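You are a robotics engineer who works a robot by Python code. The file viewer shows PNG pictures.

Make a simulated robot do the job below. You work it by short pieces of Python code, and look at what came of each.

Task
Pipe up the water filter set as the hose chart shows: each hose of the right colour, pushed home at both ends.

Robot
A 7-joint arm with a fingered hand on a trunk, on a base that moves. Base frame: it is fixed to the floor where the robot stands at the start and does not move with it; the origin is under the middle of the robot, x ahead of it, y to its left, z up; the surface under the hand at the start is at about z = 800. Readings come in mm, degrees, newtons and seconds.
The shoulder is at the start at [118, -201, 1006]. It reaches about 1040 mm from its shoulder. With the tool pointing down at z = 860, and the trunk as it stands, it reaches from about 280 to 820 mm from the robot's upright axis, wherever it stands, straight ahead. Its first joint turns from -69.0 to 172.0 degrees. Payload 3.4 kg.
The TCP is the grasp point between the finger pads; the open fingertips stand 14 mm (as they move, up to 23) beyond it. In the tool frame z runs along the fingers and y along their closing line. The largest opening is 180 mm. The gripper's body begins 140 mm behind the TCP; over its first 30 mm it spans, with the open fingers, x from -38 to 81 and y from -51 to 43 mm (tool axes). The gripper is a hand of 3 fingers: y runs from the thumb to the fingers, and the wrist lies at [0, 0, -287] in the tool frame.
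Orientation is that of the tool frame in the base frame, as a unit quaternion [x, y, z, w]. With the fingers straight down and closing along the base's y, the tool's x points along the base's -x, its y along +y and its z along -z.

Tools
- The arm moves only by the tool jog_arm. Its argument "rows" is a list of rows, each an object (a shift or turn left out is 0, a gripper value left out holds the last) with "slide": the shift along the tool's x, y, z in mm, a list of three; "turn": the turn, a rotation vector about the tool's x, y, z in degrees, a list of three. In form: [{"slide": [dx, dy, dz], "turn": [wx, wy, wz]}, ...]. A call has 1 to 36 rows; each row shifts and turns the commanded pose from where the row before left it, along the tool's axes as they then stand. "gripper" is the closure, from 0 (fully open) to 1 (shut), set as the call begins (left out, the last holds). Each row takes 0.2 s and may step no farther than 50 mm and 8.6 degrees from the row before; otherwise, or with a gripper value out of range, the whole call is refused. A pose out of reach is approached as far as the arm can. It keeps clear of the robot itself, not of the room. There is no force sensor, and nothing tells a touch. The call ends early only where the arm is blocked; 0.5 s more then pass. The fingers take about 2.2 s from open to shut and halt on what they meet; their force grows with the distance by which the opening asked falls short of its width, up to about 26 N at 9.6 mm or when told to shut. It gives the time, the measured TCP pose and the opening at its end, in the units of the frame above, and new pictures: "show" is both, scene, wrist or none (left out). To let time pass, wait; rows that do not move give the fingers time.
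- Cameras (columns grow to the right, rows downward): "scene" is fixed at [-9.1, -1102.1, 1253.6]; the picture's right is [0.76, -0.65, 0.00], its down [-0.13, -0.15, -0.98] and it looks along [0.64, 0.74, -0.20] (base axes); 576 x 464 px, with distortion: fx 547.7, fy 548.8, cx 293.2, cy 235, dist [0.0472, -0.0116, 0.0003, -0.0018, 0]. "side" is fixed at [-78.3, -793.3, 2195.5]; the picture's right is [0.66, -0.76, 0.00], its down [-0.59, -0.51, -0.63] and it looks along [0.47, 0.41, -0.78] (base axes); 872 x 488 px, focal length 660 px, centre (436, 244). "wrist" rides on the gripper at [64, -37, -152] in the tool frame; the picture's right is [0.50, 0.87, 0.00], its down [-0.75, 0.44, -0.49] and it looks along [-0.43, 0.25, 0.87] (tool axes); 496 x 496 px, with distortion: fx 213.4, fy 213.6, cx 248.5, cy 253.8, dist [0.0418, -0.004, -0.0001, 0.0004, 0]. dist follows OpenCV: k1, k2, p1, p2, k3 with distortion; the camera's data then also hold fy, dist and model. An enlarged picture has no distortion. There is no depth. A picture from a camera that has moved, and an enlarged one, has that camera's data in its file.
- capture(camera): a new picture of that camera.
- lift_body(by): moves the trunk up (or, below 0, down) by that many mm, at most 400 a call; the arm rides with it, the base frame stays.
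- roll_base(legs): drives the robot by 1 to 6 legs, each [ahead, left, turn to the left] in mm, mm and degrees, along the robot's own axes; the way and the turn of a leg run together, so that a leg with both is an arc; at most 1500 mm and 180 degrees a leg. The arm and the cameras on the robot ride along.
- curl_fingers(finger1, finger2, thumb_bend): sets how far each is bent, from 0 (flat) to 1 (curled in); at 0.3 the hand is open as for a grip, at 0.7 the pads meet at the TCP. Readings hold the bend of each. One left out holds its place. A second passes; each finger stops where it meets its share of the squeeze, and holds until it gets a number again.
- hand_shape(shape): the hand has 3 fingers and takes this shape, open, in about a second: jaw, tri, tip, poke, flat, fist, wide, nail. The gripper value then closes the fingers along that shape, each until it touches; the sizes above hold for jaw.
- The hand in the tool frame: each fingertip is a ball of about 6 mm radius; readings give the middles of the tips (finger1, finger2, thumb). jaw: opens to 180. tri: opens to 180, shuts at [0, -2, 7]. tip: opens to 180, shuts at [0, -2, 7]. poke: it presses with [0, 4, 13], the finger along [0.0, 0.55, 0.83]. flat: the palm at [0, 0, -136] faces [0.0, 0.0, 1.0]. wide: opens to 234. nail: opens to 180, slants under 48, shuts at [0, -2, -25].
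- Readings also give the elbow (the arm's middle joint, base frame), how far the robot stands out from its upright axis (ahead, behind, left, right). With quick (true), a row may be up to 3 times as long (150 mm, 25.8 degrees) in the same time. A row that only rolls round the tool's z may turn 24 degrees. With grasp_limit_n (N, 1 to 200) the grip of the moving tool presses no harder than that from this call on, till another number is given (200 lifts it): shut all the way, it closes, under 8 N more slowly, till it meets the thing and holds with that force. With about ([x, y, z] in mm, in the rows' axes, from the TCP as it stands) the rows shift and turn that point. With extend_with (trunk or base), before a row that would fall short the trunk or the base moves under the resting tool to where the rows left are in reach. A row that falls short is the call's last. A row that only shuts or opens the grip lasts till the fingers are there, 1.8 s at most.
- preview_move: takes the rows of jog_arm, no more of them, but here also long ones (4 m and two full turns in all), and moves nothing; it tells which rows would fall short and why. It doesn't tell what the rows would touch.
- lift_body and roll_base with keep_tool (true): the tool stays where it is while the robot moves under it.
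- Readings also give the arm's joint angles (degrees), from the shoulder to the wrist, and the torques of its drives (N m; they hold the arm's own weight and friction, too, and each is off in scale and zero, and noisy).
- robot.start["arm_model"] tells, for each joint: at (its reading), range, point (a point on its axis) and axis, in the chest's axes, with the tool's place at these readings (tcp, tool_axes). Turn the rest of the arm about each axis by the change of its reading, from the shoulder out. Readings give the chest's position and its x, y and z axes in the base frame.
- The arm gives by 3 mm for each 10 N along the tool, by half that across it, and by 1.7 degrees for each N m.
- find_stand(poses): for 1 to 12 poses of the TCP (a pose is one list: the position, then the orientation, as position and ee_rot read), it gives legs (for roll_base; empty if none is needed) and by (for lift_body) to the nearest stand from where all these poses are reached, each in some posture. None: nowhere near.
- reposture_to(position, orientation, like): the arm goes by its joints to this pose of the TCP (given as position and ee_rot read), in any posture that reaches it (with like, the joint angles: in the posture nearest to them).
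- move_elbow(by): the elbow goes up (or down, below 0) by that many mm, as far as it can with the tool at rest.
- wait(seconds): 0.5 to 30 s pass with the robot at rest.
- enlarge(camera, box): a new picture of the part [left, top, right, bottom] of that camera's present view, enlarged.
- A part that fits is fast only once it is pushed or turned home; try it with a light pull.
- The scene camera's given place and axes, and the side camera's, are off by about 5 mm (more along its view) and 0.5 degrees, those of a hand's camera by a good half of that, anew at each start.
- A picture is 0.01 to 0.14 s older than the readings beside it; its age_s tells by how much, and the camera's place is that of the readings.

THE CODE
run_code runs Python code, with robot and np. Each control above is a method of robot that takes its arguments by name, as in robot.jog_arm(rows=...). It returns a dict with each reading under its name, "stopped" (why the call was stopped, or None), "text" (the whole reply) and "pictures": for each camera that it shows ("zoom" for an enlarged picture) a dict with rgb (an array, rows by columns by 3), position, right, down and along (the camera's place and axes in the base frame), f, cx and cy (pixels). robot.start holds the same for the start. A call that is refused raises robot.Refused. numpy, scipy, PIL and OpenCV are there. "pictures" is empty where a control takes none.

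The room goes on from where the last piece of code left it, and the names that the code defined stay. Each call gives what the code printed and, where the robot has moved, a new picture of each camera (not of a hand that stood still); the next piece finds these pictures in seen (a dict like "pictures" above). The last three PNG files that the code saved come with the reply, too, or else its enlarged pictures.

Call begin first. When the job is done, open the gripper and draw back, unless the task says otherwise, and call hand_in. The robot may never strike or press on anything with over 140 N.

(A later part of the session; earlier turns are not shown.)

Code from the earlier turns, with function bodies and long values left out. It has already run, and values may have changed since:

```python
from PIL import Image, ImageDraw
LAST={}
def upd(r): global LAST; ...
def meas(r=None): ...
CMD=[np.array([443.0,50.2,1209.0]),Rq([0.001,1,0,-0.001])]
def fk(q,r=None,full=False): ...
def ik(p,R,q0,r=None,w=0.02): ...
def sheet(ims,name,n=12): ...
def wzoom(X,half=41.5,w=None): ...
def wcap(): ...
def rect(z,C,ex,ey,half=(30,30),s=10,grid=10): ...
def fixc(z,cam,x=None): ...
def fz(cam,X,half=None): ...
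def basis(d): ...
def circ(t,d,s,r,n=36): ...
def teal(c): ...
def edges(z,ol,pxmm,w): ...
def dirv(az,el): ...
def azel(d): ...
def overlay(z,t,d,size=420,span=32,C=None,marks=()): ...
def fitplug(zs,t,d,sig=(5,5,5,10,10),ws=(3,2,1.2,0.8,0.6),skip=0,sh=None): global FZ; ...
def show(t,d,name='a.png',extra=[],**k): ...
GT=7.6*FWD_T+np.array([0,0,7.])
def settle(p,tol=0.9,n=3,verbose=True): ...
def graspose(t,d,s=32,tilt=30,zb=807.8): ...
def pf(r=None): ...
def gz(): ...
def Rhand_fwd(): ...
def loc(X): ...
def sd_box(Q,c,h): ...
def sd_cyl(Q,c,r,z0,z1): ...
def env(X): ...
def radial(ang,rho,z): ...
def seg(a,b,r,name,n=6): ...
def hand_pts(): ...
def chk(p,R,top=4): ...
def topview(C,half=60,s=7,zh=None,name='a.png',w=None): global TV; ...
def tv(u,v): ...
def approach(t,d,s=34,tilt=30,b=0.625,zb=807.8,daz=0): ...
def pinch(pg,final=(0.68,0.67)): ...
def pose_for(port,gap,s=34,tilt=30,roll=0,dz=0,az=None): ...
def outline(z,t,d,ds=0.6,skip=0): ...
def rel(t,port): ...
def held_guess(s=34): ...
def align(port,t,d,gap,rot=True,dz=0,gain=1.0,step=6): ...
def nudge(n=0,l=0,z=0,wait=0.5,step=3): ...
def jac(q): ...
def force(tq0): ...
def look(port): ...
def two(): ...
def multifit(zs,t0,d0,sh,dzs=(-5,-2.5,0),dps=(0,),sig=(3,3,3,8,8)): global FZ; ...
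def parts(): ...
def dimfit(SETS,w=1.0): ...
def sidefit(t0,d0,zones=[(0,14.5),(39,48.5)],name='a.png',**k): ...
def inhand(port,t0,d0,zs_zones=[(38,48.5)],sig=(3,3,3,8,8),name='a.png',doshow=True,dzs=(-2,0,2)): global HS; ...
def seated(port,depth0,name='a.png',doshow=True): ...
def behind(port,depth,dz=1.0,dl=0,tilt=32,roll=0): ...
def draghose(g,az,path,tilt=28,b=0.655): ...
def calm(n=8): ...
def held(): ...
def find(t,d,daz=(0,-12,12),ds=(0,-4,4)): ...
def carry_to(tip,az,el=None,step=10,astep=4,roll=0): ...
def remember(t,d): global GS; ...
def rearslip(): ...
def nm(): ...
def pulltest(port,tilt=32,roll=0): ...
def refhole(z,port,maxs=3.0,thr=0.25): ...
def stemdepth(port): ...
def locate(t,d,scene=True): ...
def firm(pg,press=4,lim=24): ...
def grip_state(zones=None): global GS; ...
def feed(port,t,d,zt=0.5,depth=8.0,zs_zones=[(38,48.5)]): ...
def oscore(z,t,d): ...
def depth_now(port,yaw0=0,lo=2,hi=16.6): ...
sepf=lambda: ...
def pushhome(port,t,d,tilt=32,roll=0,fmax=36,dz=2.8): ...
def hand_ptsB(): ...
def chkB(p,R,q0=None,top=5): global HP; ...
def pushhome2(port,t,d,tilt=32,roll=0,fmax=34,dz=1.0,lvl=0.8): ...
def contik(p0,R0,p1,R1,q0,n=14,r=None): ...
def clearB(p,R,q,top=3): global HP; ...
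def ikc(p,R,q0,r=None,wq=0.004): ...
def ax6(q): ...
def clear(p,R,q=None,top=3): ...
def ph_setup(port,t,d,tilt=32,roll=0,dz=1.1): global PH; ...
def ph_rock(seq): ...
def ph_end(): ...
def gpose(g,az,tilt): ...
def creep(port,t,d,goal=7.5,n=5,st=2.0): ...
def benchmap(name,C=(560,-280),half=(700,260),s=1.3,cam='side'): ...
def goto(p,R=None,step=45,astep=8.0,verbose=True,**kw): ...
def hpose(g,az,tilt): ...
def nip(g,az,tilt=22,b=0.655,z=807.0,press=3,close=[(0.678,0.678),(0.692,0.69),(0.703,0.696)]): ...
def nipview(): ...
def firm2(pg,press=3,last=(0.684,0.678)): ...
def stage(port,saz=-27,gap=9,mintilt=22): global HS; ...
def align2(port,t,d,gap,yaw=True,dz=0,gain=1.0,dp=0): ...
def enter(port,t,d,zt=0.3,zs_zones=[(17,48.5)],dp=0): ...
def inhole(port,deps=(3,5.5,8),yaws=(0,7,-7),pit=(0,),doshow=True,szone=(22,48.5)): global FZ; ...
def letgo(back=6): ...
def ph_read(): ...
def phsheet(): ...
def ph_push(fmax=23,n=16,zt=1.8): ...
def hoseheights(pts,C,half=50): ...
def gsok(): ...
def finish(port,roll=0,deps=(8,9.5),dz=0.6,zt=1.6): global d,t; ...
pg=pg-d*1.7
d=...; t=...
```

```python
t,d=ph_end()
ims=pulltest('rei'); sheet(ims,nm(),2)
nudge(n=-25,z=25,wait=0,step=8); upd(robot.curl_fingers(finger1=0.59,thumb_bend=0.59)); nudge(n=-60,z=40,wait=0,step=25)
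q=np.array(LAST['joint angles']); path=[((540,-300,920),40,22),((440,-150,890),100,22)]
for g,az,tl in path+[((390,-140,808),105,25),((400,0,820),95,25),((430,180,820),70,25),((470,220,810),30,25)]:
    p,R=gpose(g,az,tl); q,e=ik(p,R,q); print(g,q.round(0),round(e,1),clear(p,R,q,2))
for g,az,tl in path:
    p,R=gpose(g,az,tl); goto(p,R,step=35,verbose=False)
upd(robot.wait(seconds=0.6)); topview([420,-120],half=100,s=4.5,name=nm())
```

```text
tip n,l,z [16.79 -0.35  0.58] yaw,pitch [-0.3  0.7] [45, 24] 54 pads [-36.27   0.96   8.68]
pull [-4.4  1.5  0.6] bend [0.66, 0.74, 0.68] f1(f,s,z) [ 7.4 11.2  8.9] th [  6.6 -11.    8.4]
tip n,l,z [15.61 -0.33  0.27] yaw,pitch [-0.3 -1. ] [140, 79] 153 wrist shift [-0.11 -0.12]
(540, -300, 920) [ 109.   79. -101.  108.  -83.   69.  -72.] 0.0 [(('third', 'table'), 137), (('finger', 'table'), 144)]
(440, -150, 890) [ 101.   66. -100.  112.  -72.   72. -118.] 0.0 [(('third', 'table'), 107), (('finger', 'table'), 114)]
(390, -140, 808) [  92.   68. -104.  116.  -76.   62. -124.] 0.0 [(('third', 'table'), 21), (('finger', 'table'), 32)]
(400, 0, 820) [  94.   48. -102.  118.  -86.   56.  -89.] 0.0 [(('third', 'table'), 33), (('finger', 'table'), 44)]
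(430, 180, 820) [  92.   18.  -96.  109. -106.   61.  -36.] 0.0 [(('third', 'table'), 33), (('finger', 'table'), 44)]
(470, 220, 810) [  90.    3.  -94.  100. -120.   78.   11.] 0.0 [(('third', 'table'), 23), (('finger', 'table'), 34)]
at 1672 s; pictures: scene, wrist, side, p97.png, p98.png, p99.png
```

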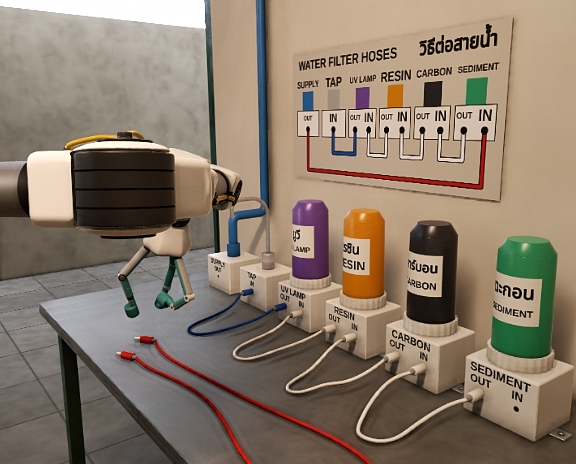

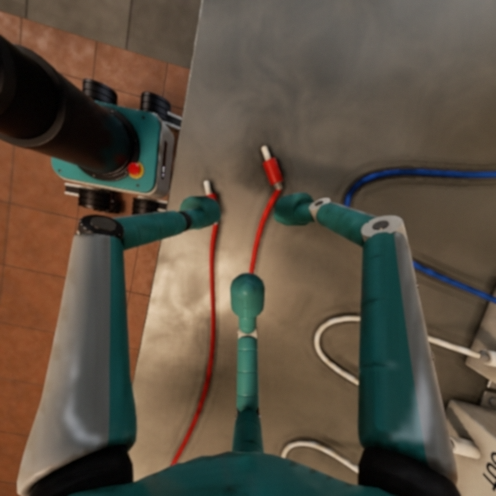

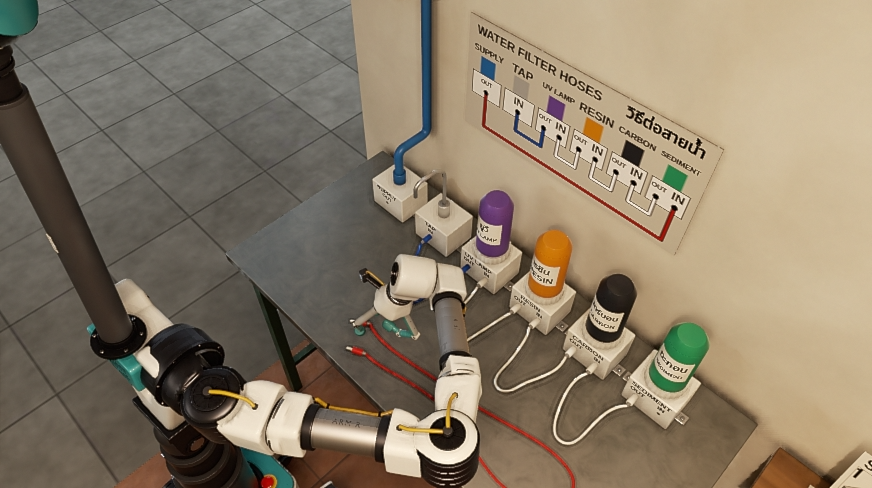

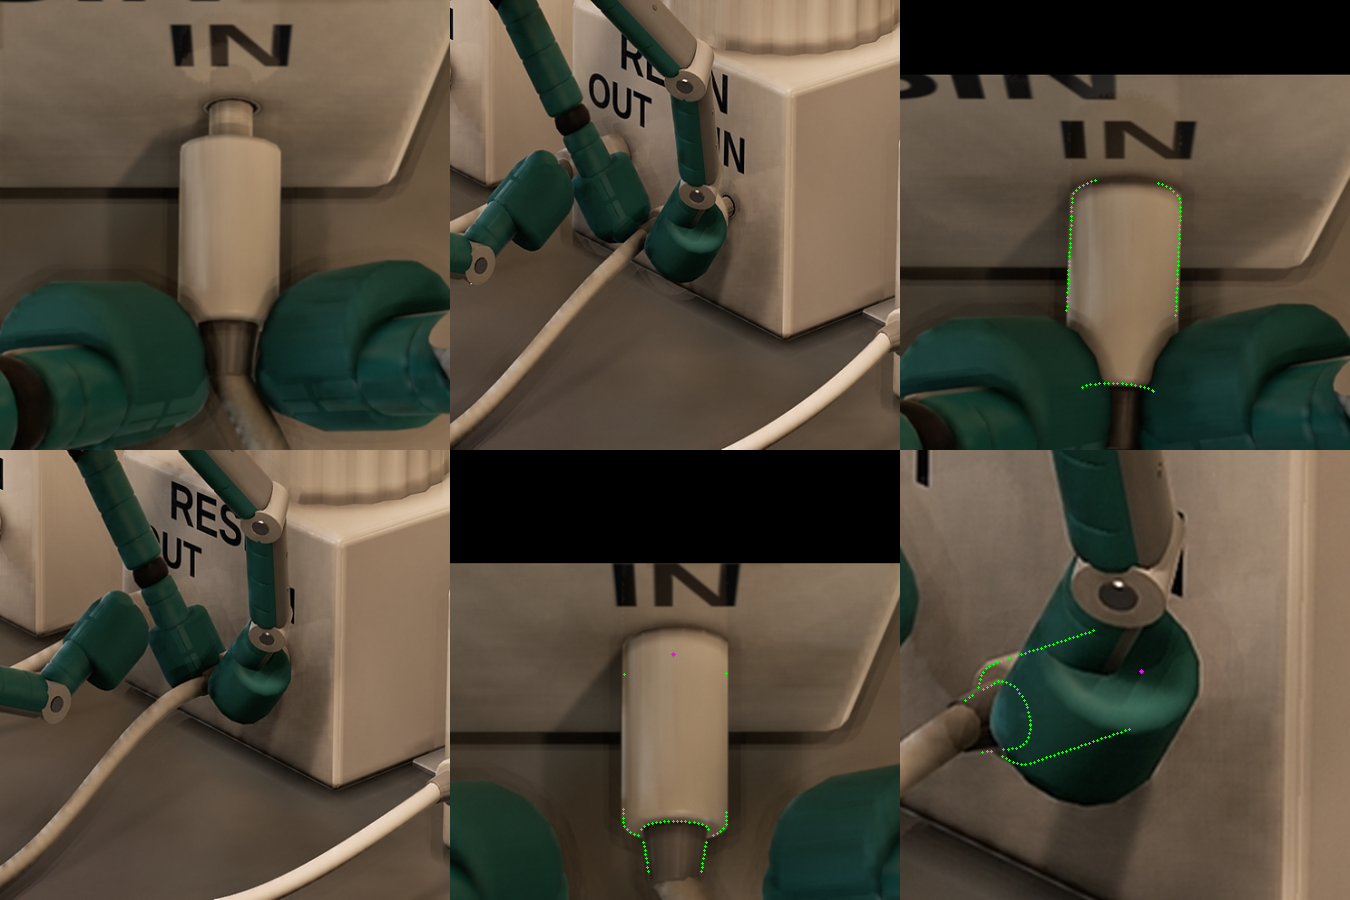

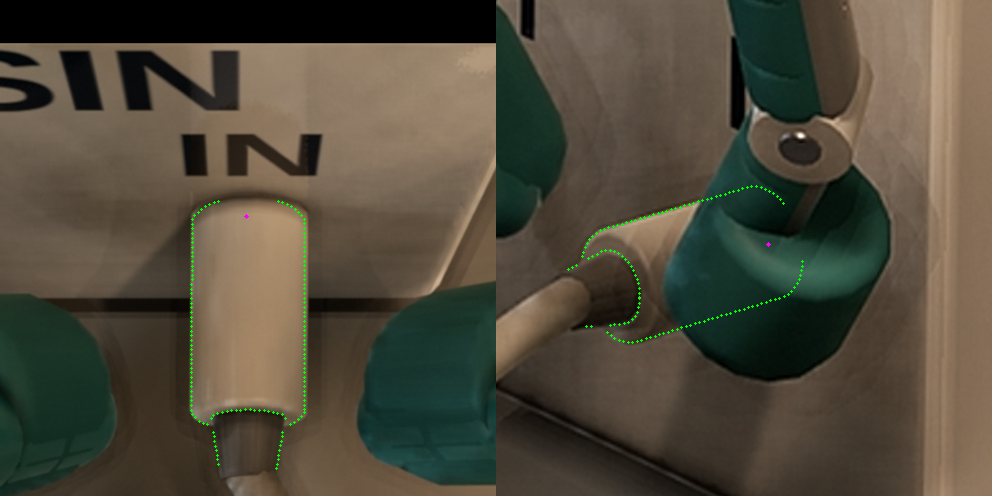

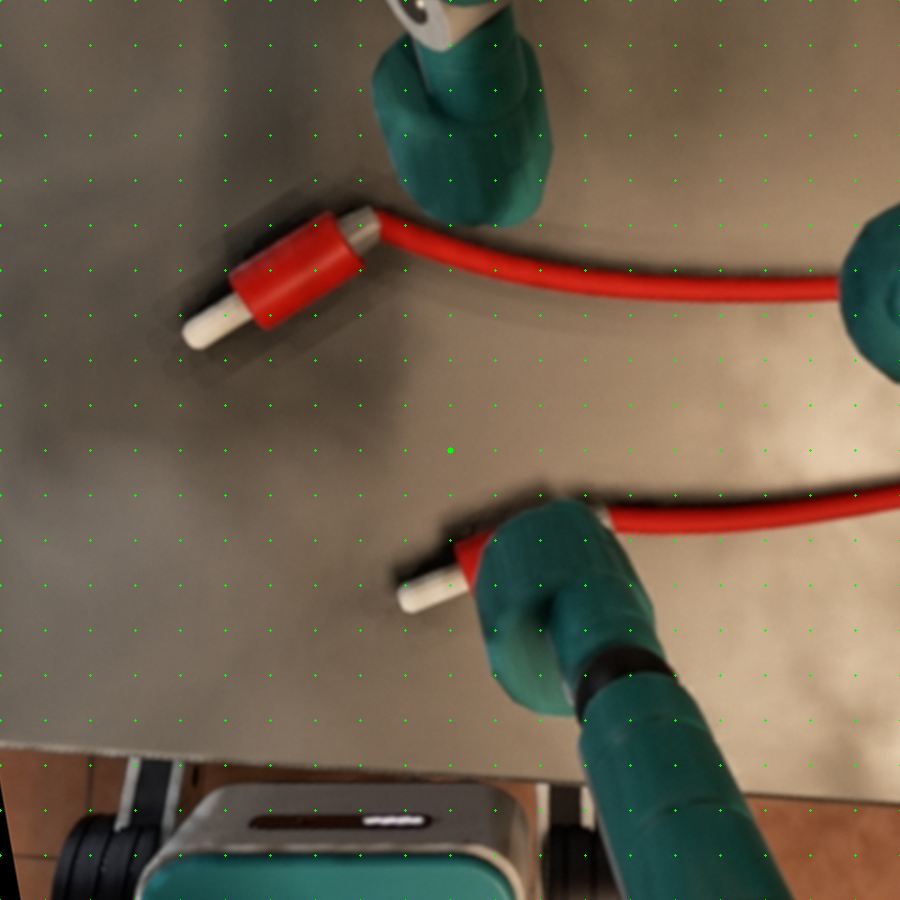

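```python
p,R=gpose((402,-145,865),111,22); goto(p,R,step=20,verbose=False); upd(robot.wait(seconds=0.6))
t,d=find(tv(400,600),dirv(112,0))
t,d,pg=approach(t,d,s=34,tilt=22,b=0.64,zb=808.3)
```

```text
found [ 386.34 -110.97  807.81] [112.1  -2.1] [173] 165
q [  94.   64. -106.  113.  -76.   66. -129.] ikerr 0.0 [(('third', 'table'), 25), (('finger', 'table'), 32), (('palm', 'table'), 110), (('wrist', 'table'), 157)]
plug [ 385.16 -109.67  808.96] [112.1   0. ] [167, 142] 251 axis z at 32: 809.0
settled [ 0.14 -0.55  0.16] cmd off [-1.49  0.37 -0.41]
plug [ 385.81 -110.34  808.6 ] [112.   -1.5] [172, 103] 229 axis z at 32: 809.4
left to go [ 0.45 -0.14 -4.16]
at 1680 s; pictures: scene, wrist, side, a.png
```

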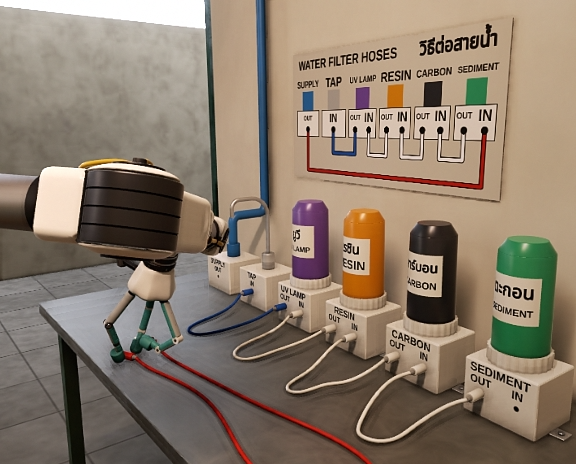

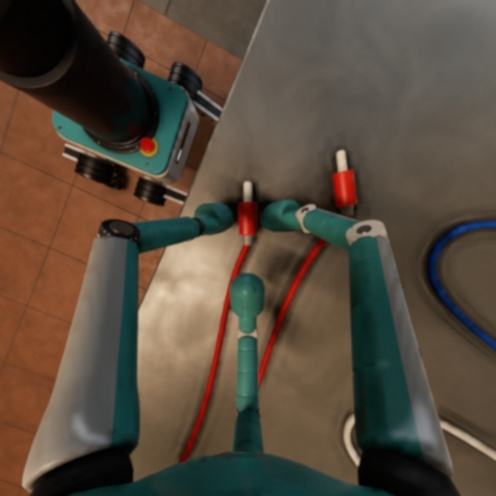

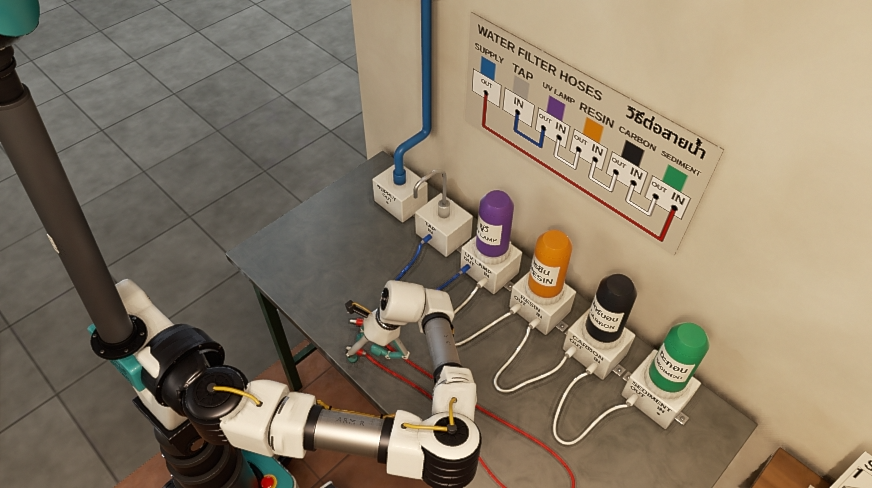

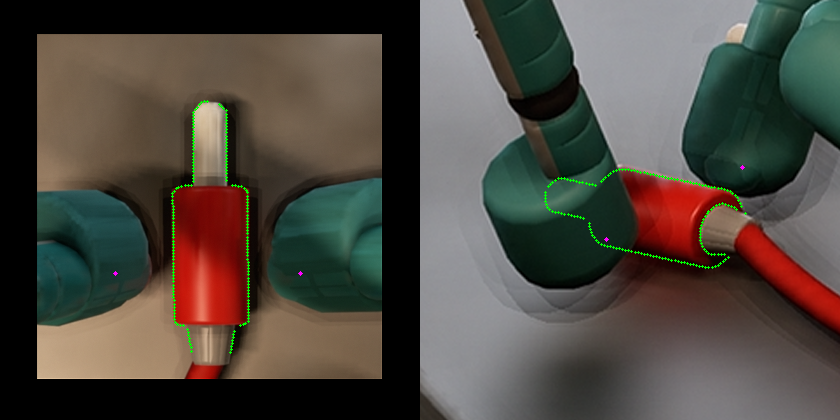

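```python
firm2(pg,last=(0.686,0.682))
assert sepf()>20.5
carry_to(np.array([392,-95,828.]),105,step=6)
carry_to(np.array([415,85,828.]),88,step=10); print(pf()); print(grip_state())
```

```text
off [-1.55  1.14 -0.14]
pressed [-0.3  0.8 -8.2] bend [0.66, 0.74, 0.66] f1(f,s,z) [ 7.3 12.4  7.1] th [  8.9 -13.7   7.6] [807.82 807.84]
bend [0.67, 0.74, 0.66] f1(f,s,z) [ 6.6 12.6  6.7] th [  6.1 -12.6   6.2] [808.4  808.48]
bend [0.67, 0.74, 0.68] f1(f,s,z) [ 7.3 11.2  7.5] th [  6.9 -10.9   8.9] [809.51 808.03]
1 bend [0.68, 0.74, 0.68] f1(f,s,z) [4.8 9.3 7.9] th [  7.9 -13.   10.2]
tip f,l,z [33.7 -5.  -1.2] yaw -11.0 pitch 0.1 inl 101
q [  97.   61. -105.  113.  -74.   68. -131.] ikerr 0.0 [(('third', 'table'), 46), (('finger', 'table'), 53), (('palm', 'table'), 131)]
q [  97.   37. -103.  112.  -83.   58.  -88.] ikerr 0.0 [(('third', 'table'), 46), (('finger', 'table'), 53), (('palm', 'table'), 131)]
bend [0.68, 0.74, 0.68] f1(f,s,z) [4.8 9.3 7.9] th [  7.9 -13.   10.2]
tip f,l,z [33.5 -5.7 -1.2] yaw -12.5 pitch 3.6 inl 99
at 1698 s; pictures: scene, wrist, side, g.png
```

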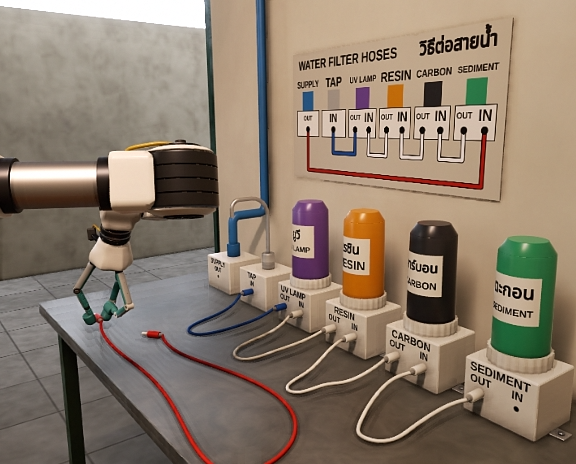

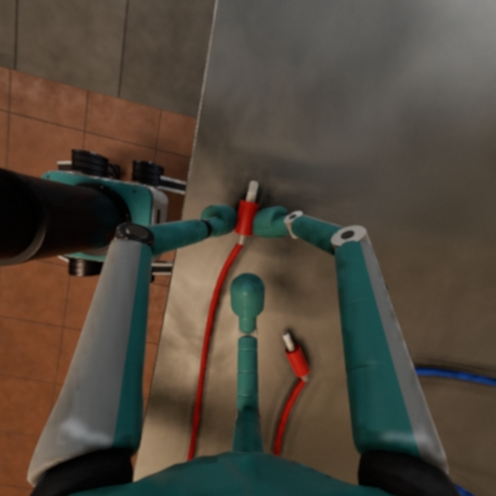

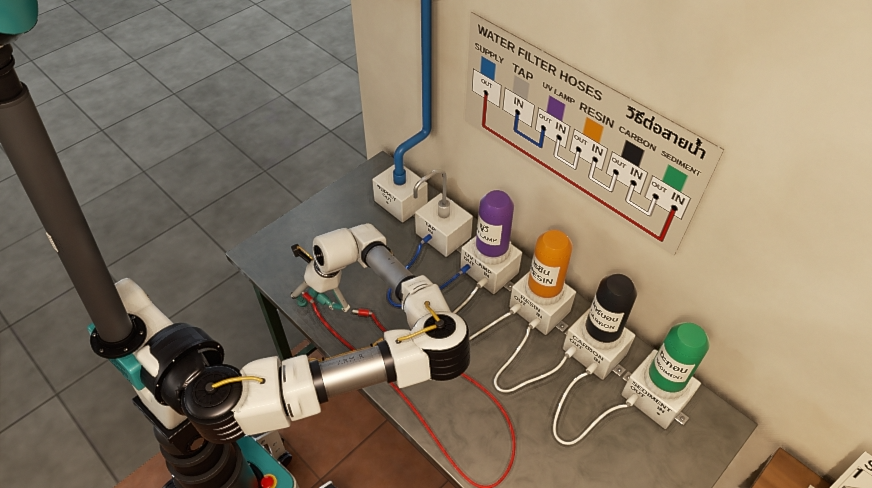

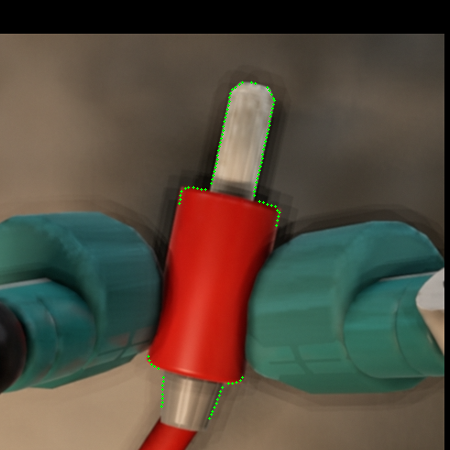

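```python
carry_to(np.array([450,190,826.]),65,step=10); print(pf())
carry_to(np.array([490,225,822.]),25,step=8); print(pf()); print(grip_state())
p,R=meas(); zg=(p+R@GT)[2]; goto(CMD[0]+[0,0,809.3-zg],step=3,verbose=False); upd(robot.wait(seconds=0.5))
upd(robot.curl_fingers(finger1=0.655,thumb_bend=0.655)); upd(robot.curl_fingers(finger1=0.62,thumb_bend=0.62))
goto(CMD[0]+[0,0,60],step=12,verbose=False); upd(robot.wait(seconds=0.5))
im=benchmap(nm())
```

```text
q [  98.   20. -102.  106.  -95.   57.  -50.] ikerr 0.0 [(('third', 'table'), 44), (('finger', 'table'), 51), (('palm', 'table'), 129)]
bend [0.68, 0.74, 0.68] f1(f,s,z) [4.8 9.3 7.9] th [  7.9 -13.   10.2]
q [ 100.    5. -102.  101. -108.   67.    5.] ikerr 0.0 [(('third', 'table'), 40), (('finger', 'table'), 46), (('palm', 'table'), 125)]
bend [0.68, 0.74, 0.68] f1(f,s,z) [4.3 9.3 7.6] th [  7.9 -13.   10.2]
tip f,l,z [33.  -5.5 -2.9] yaw -12.6 pitch -0.6 inl 98
at 1714 s; pictures: scene, wrist, side, g.png, p100.png
```

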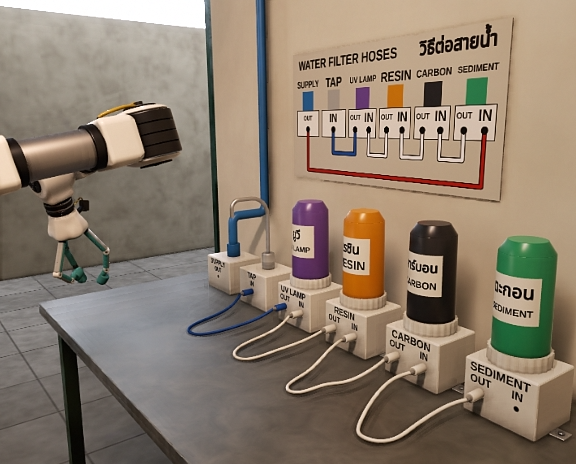

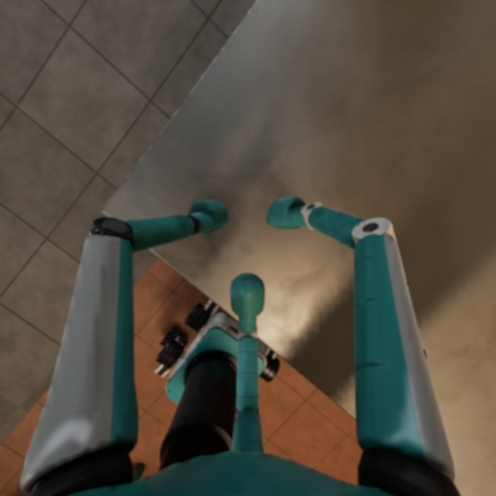

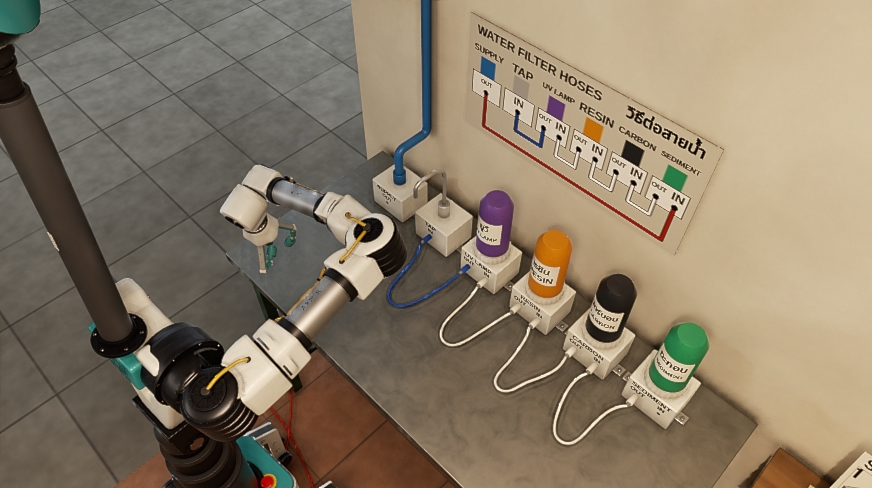

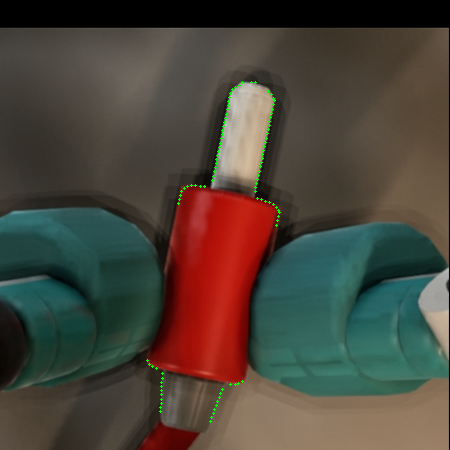

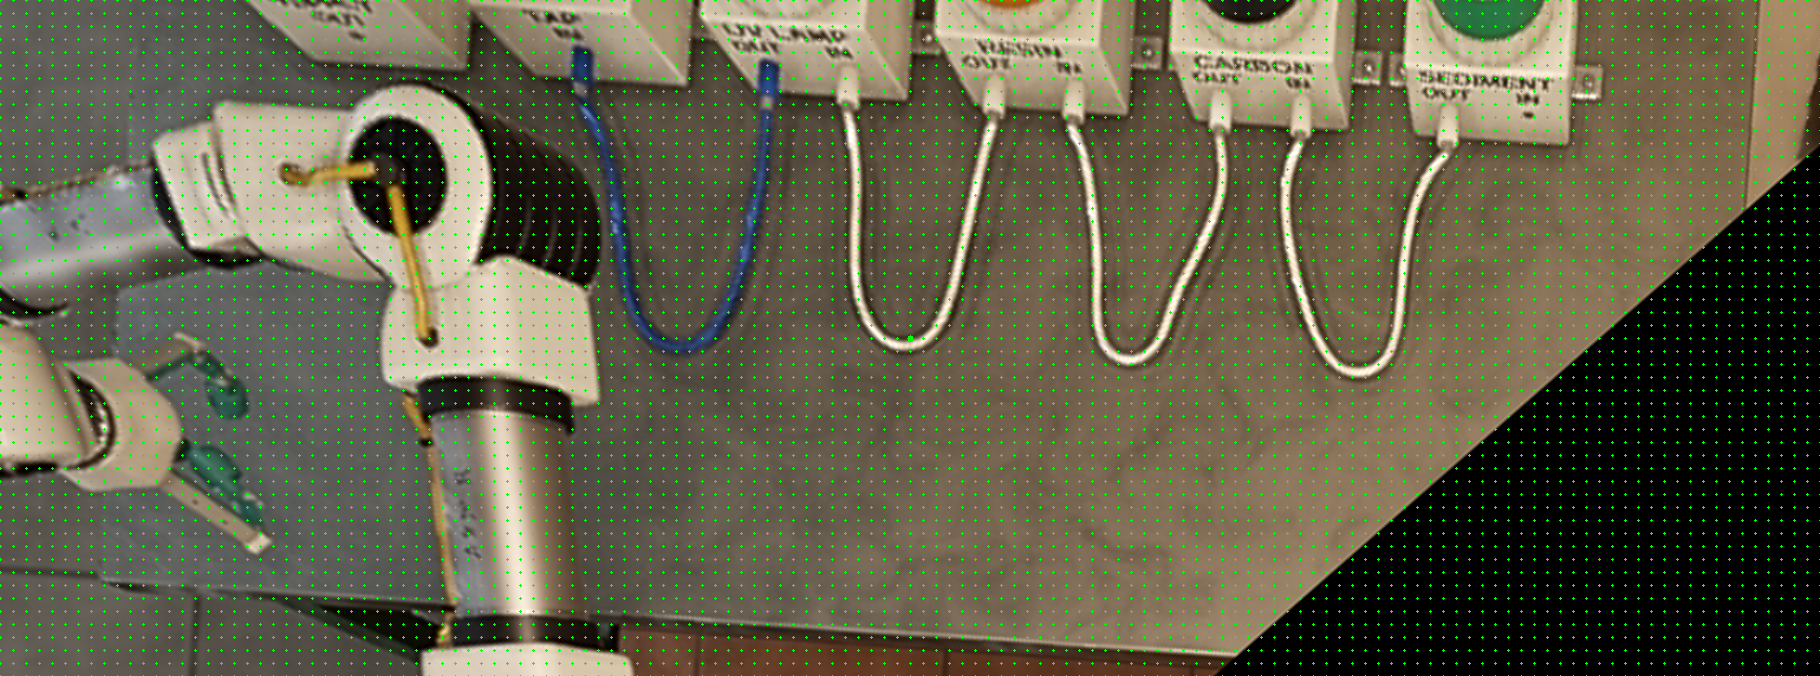

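```python
r=robot.enlarge(camera='side',box=[200,340,440,488]); Image.fromarray(r['pictures']['zoom']['rgb']).save(nm())
print(LAST['text'])
print({k:v for k,v in robot.start.items() if k not in('pictures','arm_model','text')})
```

```text
t: 1714.1
position: [451.1, 204.5, 871.1]
ee_rot: [0.979, 0.062, 0.16, -0.107]
finger_gap: 26.9
shape: fingers
bend: [0.62, 0.74, 0.62]
fingertips: [[21.7, 12.4, 6.6], [-12.5, 7.4, -45.3], [1.2, -24.4, 6.9]]
joint angles: [106.3, 4.3, -100.4, 102.5, -102.1, 68.1, 5.0]
joint torques: [20.06, 1.77, 8.81, -0.94, 0.42, -0.13, 0.03]
elbow: [429.7, -200.0, 1233.1]
trunk travel left (down, up): [-274.0, 268.0]
robot x, y, heading: [-2.4, 1.4, 0.1]
stands out: [510.0, 256.0, 262.0, 273.0]
chest position: [35.2, -2.6, 1164.9]
chest axes: [[0.9946, 0.0002, -0.1036], [0.0, 1.0, 0.0015], [0.1036, -0.0015, 0.9946]]
{'stopped': None, 't': 0.0, 'position': [443.6, 49.6, 1208.4], 'ee_rot': [0.001, 1.0, 0.0, -0.001], 'finger_gap': 179.8, 'shape': 'jaw', 'bend': [0.3, 0.3, 0.3], 'fingertips': [[82.1, 47.6, 6.6], [-82.9, 48.2, 7.3], [-0.4, -96.2, 6.8]], 'joint angles': [165.9, 11.0, -97.6, 64.9, -38.9, 115.1, 152.0], 'joint torques': [15.12, 3.16, 4.75, -5.63, 0.8, -0.02, 0.0], 'elbow': [331.4, -239.2, 1325.9], 'trunk travel left (down, up)': [-119.0, 424.0], 'robot x, y, heading': [-2.4, 1.4, 0.1], 'stands out': [555.0, 255.0, 237.0, 324.0], 'chest position': [102.8, -1.6, 1011.1], 'chest axes': [[0.9429, 0.0007, -0.3331], [0.0, 1.0, 0.0022], [0.3331, -0.0021, 0.9429]]}
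at 1714 s; pictures: p101.png
```

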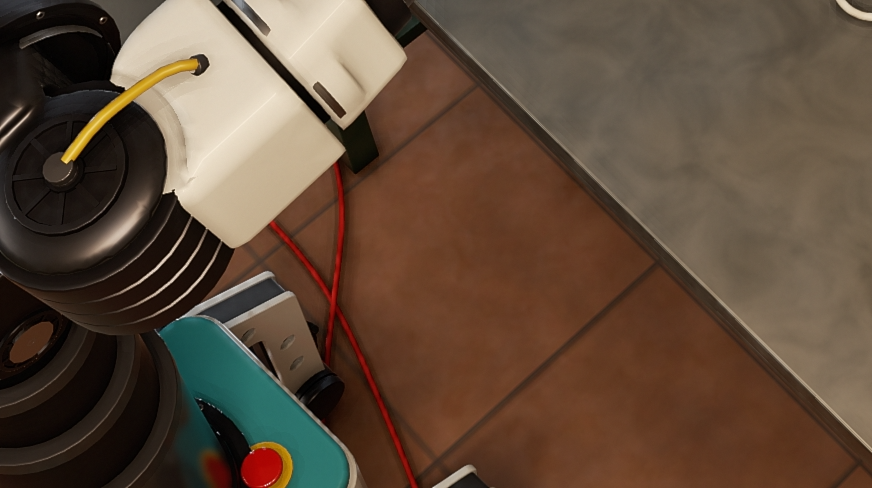

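```python
upd(robot.curl_fingers(finger1=0.45,thumb_bend=0.45))
q=np.array(LAST['joint angles']); path=[((420,170,930),60,25),((325,120,930),88,28)]
for g,az,tl in path:
    p,R=gpose(g,az,tl); q,e=ik(p,R,q); print(g,q.round(0),round(e,1),clear(p,R,q,2)); assert e<0.5
for g,az,tl in path:
    p,R=gpose(g,az,tl); goto(p,R,step=30,verbose=False)
upd(robot.wait(seconds=0.6))
def floormap(C=(250,0),half=(450,350),s=1.2,name=None,z=4,w=None):
    w=w or wcap(); C3=np.array([C[0],C[1],z]); dist=(C3-w['position'])@w['along']
    zz=wzoom(C3,half=min(240,max(41.5,1.15*max(half)*213/dist)),w=w)
    im=rect(zz,C3,[0,-1,0],[1,0,0],half=half,s=s,grid=50); Image.fromarray(im).save(name or nm()); global FM; FM=(C3,half,s); return zz
def fm(u,v): C,h,s=FM; return np.array([C[0]+h[1]-v/s,C[1]+h[0]-u/s,C[2]])
zz=floormap()
```

```text
(420, 170, 930) [108.  18. -95. 114. -95.  64. -21.] 0.0 [(('third', 'table'), 143), (('finger', 'table'), 154)]
(325, 120, 930) [103.  31. -93. 128. -89.  59. -50.] 0.0 [(('third', 'table'), 142), (('finger', 'table'), 154)]
at 1719 s; pictures: scene, wrist, side, p102.png
```

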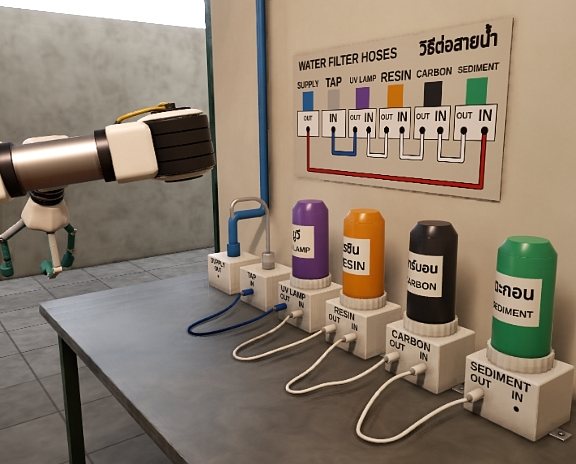

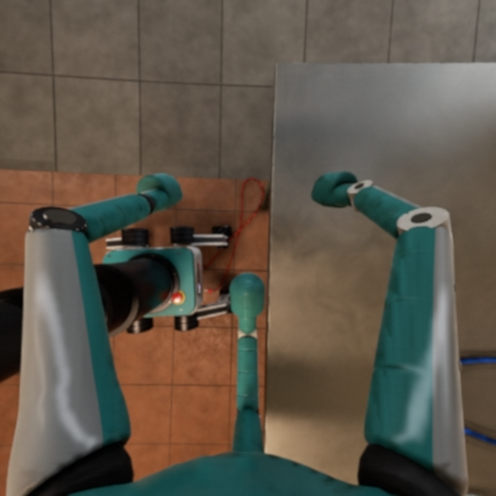

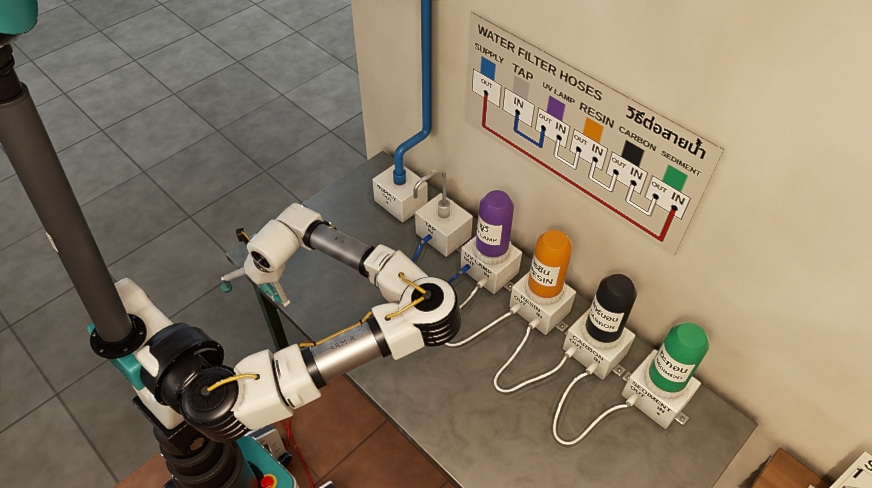

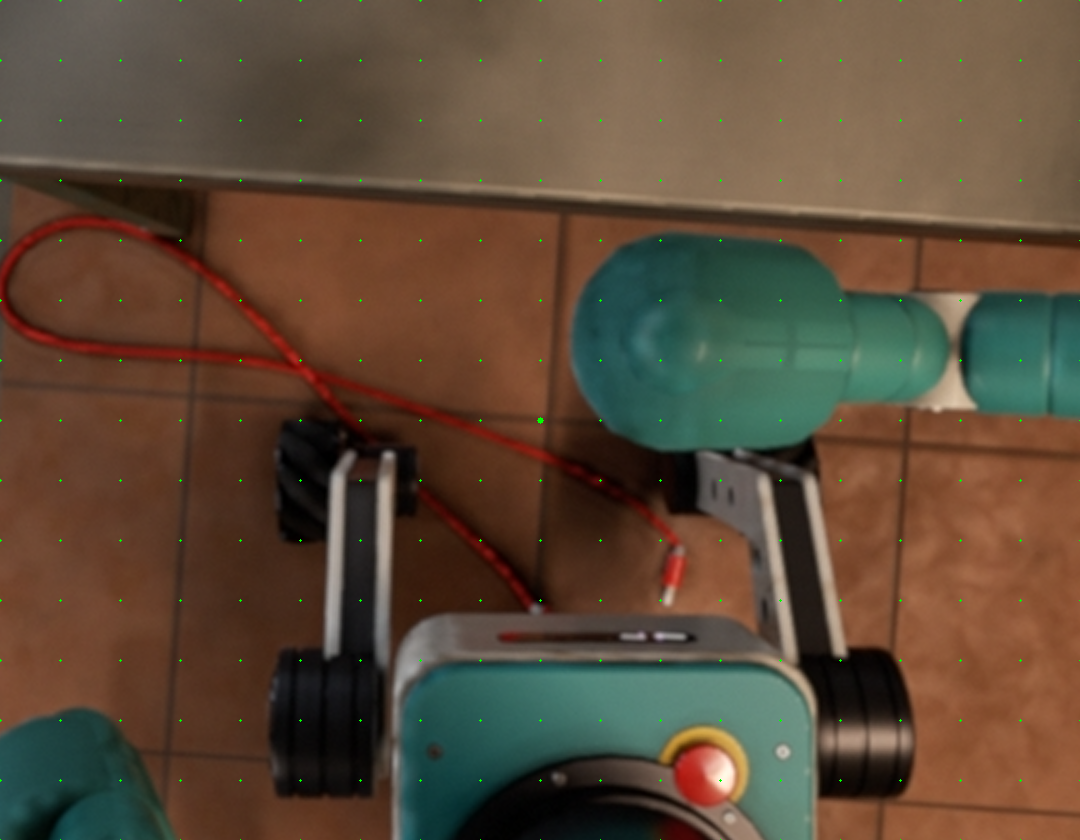

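```python
w=wcap(); im1=rect(w,np.array([-200,0,0.]),[0,-1,0],[1,0,0],half=(1000,900),s=0.45,grid=100)
q=np.array(LAST['joint angles']); path=[((400,60,960),40,25),((450,-250,980),-20,20),((380,-470,960),-70,20),((250,-560,950),-110,25)]
for g,az,tl in path:
    p,R=gpose(g,az,tl); q,e=ik(p,R,q); print(g,q.round(0),round(e,1),clear(p,R,q,2),fk(q,full=True)[2][3].round(0)); assert e<0.5
for g,az,tl in path:
    p,R=gpose(g,az,tl); goto(p,R,step=35,verbose=False)
upd(robot.wait(seconds=0.6))
w=wcap(); im2=rect(w,np.array([-200,0,0.]),[0,-1,0],[1,0,0],half=(1000,900),s=0.45,grid=100)
Image.fromarray(np.hstack([im1,im2])).save(nm())
```

```text
(400, 60, 960) [115.  30. -94. 130. -96.  71.   3.] 0.0 [(('third', 'table'), 173), (('finger', 'table'), 184)] [ 379. -368. 1277.]
(450, -250, 980) [120.  67. -98. 130. -93.  92.  22.] 0.0 [(('third', 'table'), 200), (('finger', 'table'), 203)] [ 216. -544. 1236.]
(380, -470, 960) [ 120.   92.  -98.  124. -102.  107.   38.] 0.0 [(('third', 'table'), 180), (('finger', 'table'), 183)] [  70. -589. 1168.]
(250, -560, 950) [  96.  106.  -78.  125. -104.  115.   63.] 0.0 [(('third', 'table'), 168), (('finger', 'table'), 175)] [ -29. -581. 1171.]
at 1728 s; pictures: scene, wrist, side, p103.png
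```

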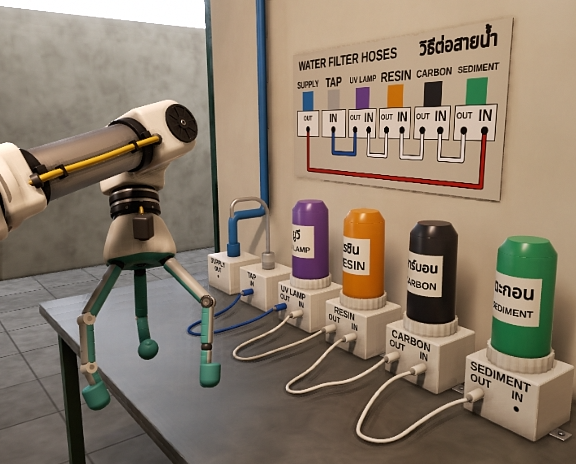

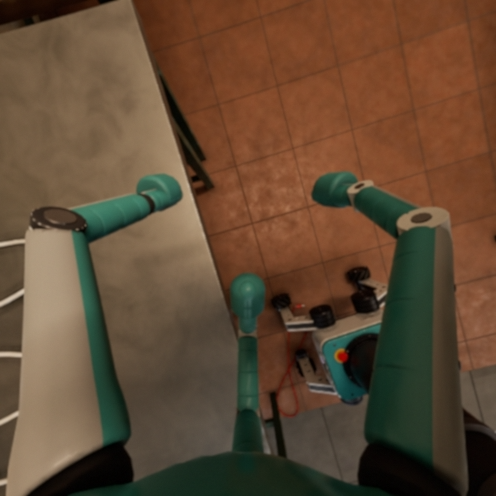

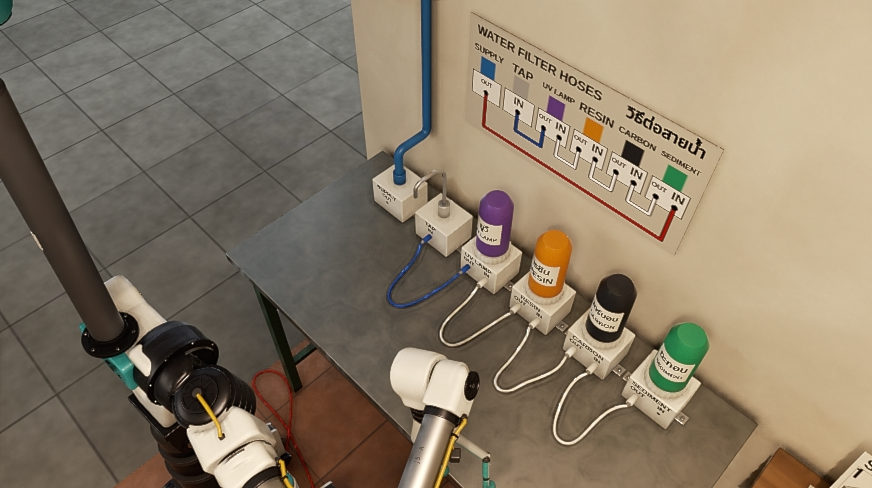

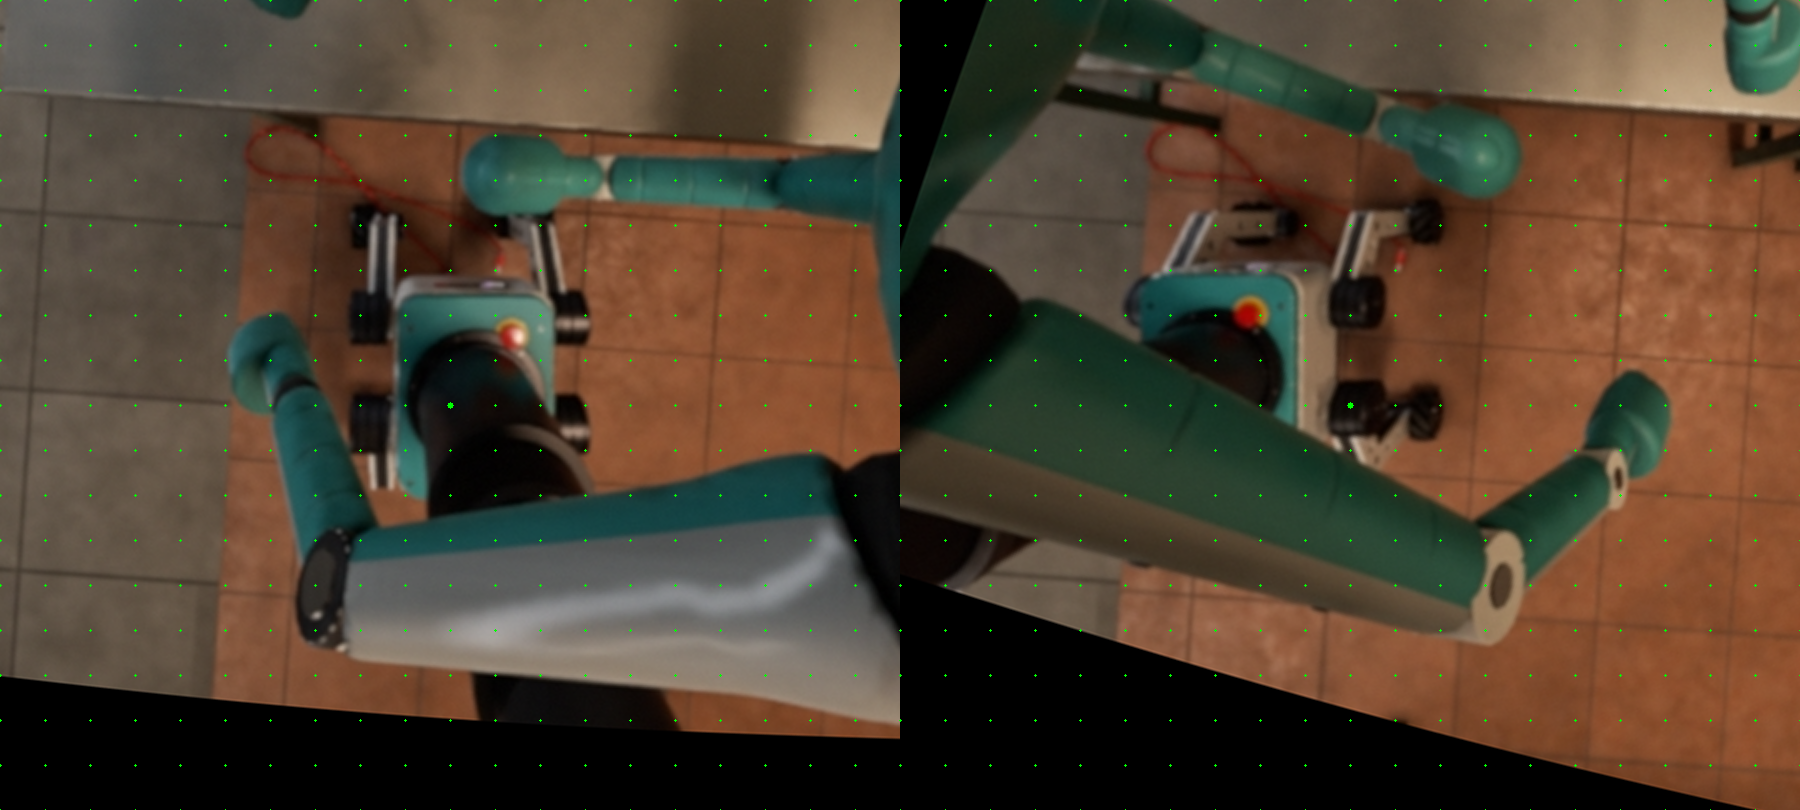

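```python
q=np.array(LAST['joint angles']); path=[((170,-640,960),-125,45)]
for g,az,tl in path:
    p,R=gpose(g,az,tl); q,e=ik(p,R,q); print(g,q.round(0),round(e,1),clear(p,R,q,2),fk(q,full=True)[2][3].round(0))
if e<0.5:
    goto(p,R,step=30,verbose=False); upd(robot.wait(seconds=0.6))
r=robot.enlarge(camera='wrist',box=[248,0,496,400]); Image.fromarray(r['pictures']['zoom']['rgb']).save(nm())
w=wcap(); im2=rect(w,np.array([-700,-200,0.]),[0,-1,0],[1,0,0],half=(1100,900),s=0.45,grid=100); Image.fromarray(im2).save(nm())
```

```text
(170, -640, 960) [  62.  109.  -63.  122. -114.  115.   76.] 0.0 [(('third', 'table'), 158), (('finger', 'table'), 207)] [ -35. -580. 1249.]
at 1729 s; pictures: scene, wrist, side, p104.png, p105.png
```

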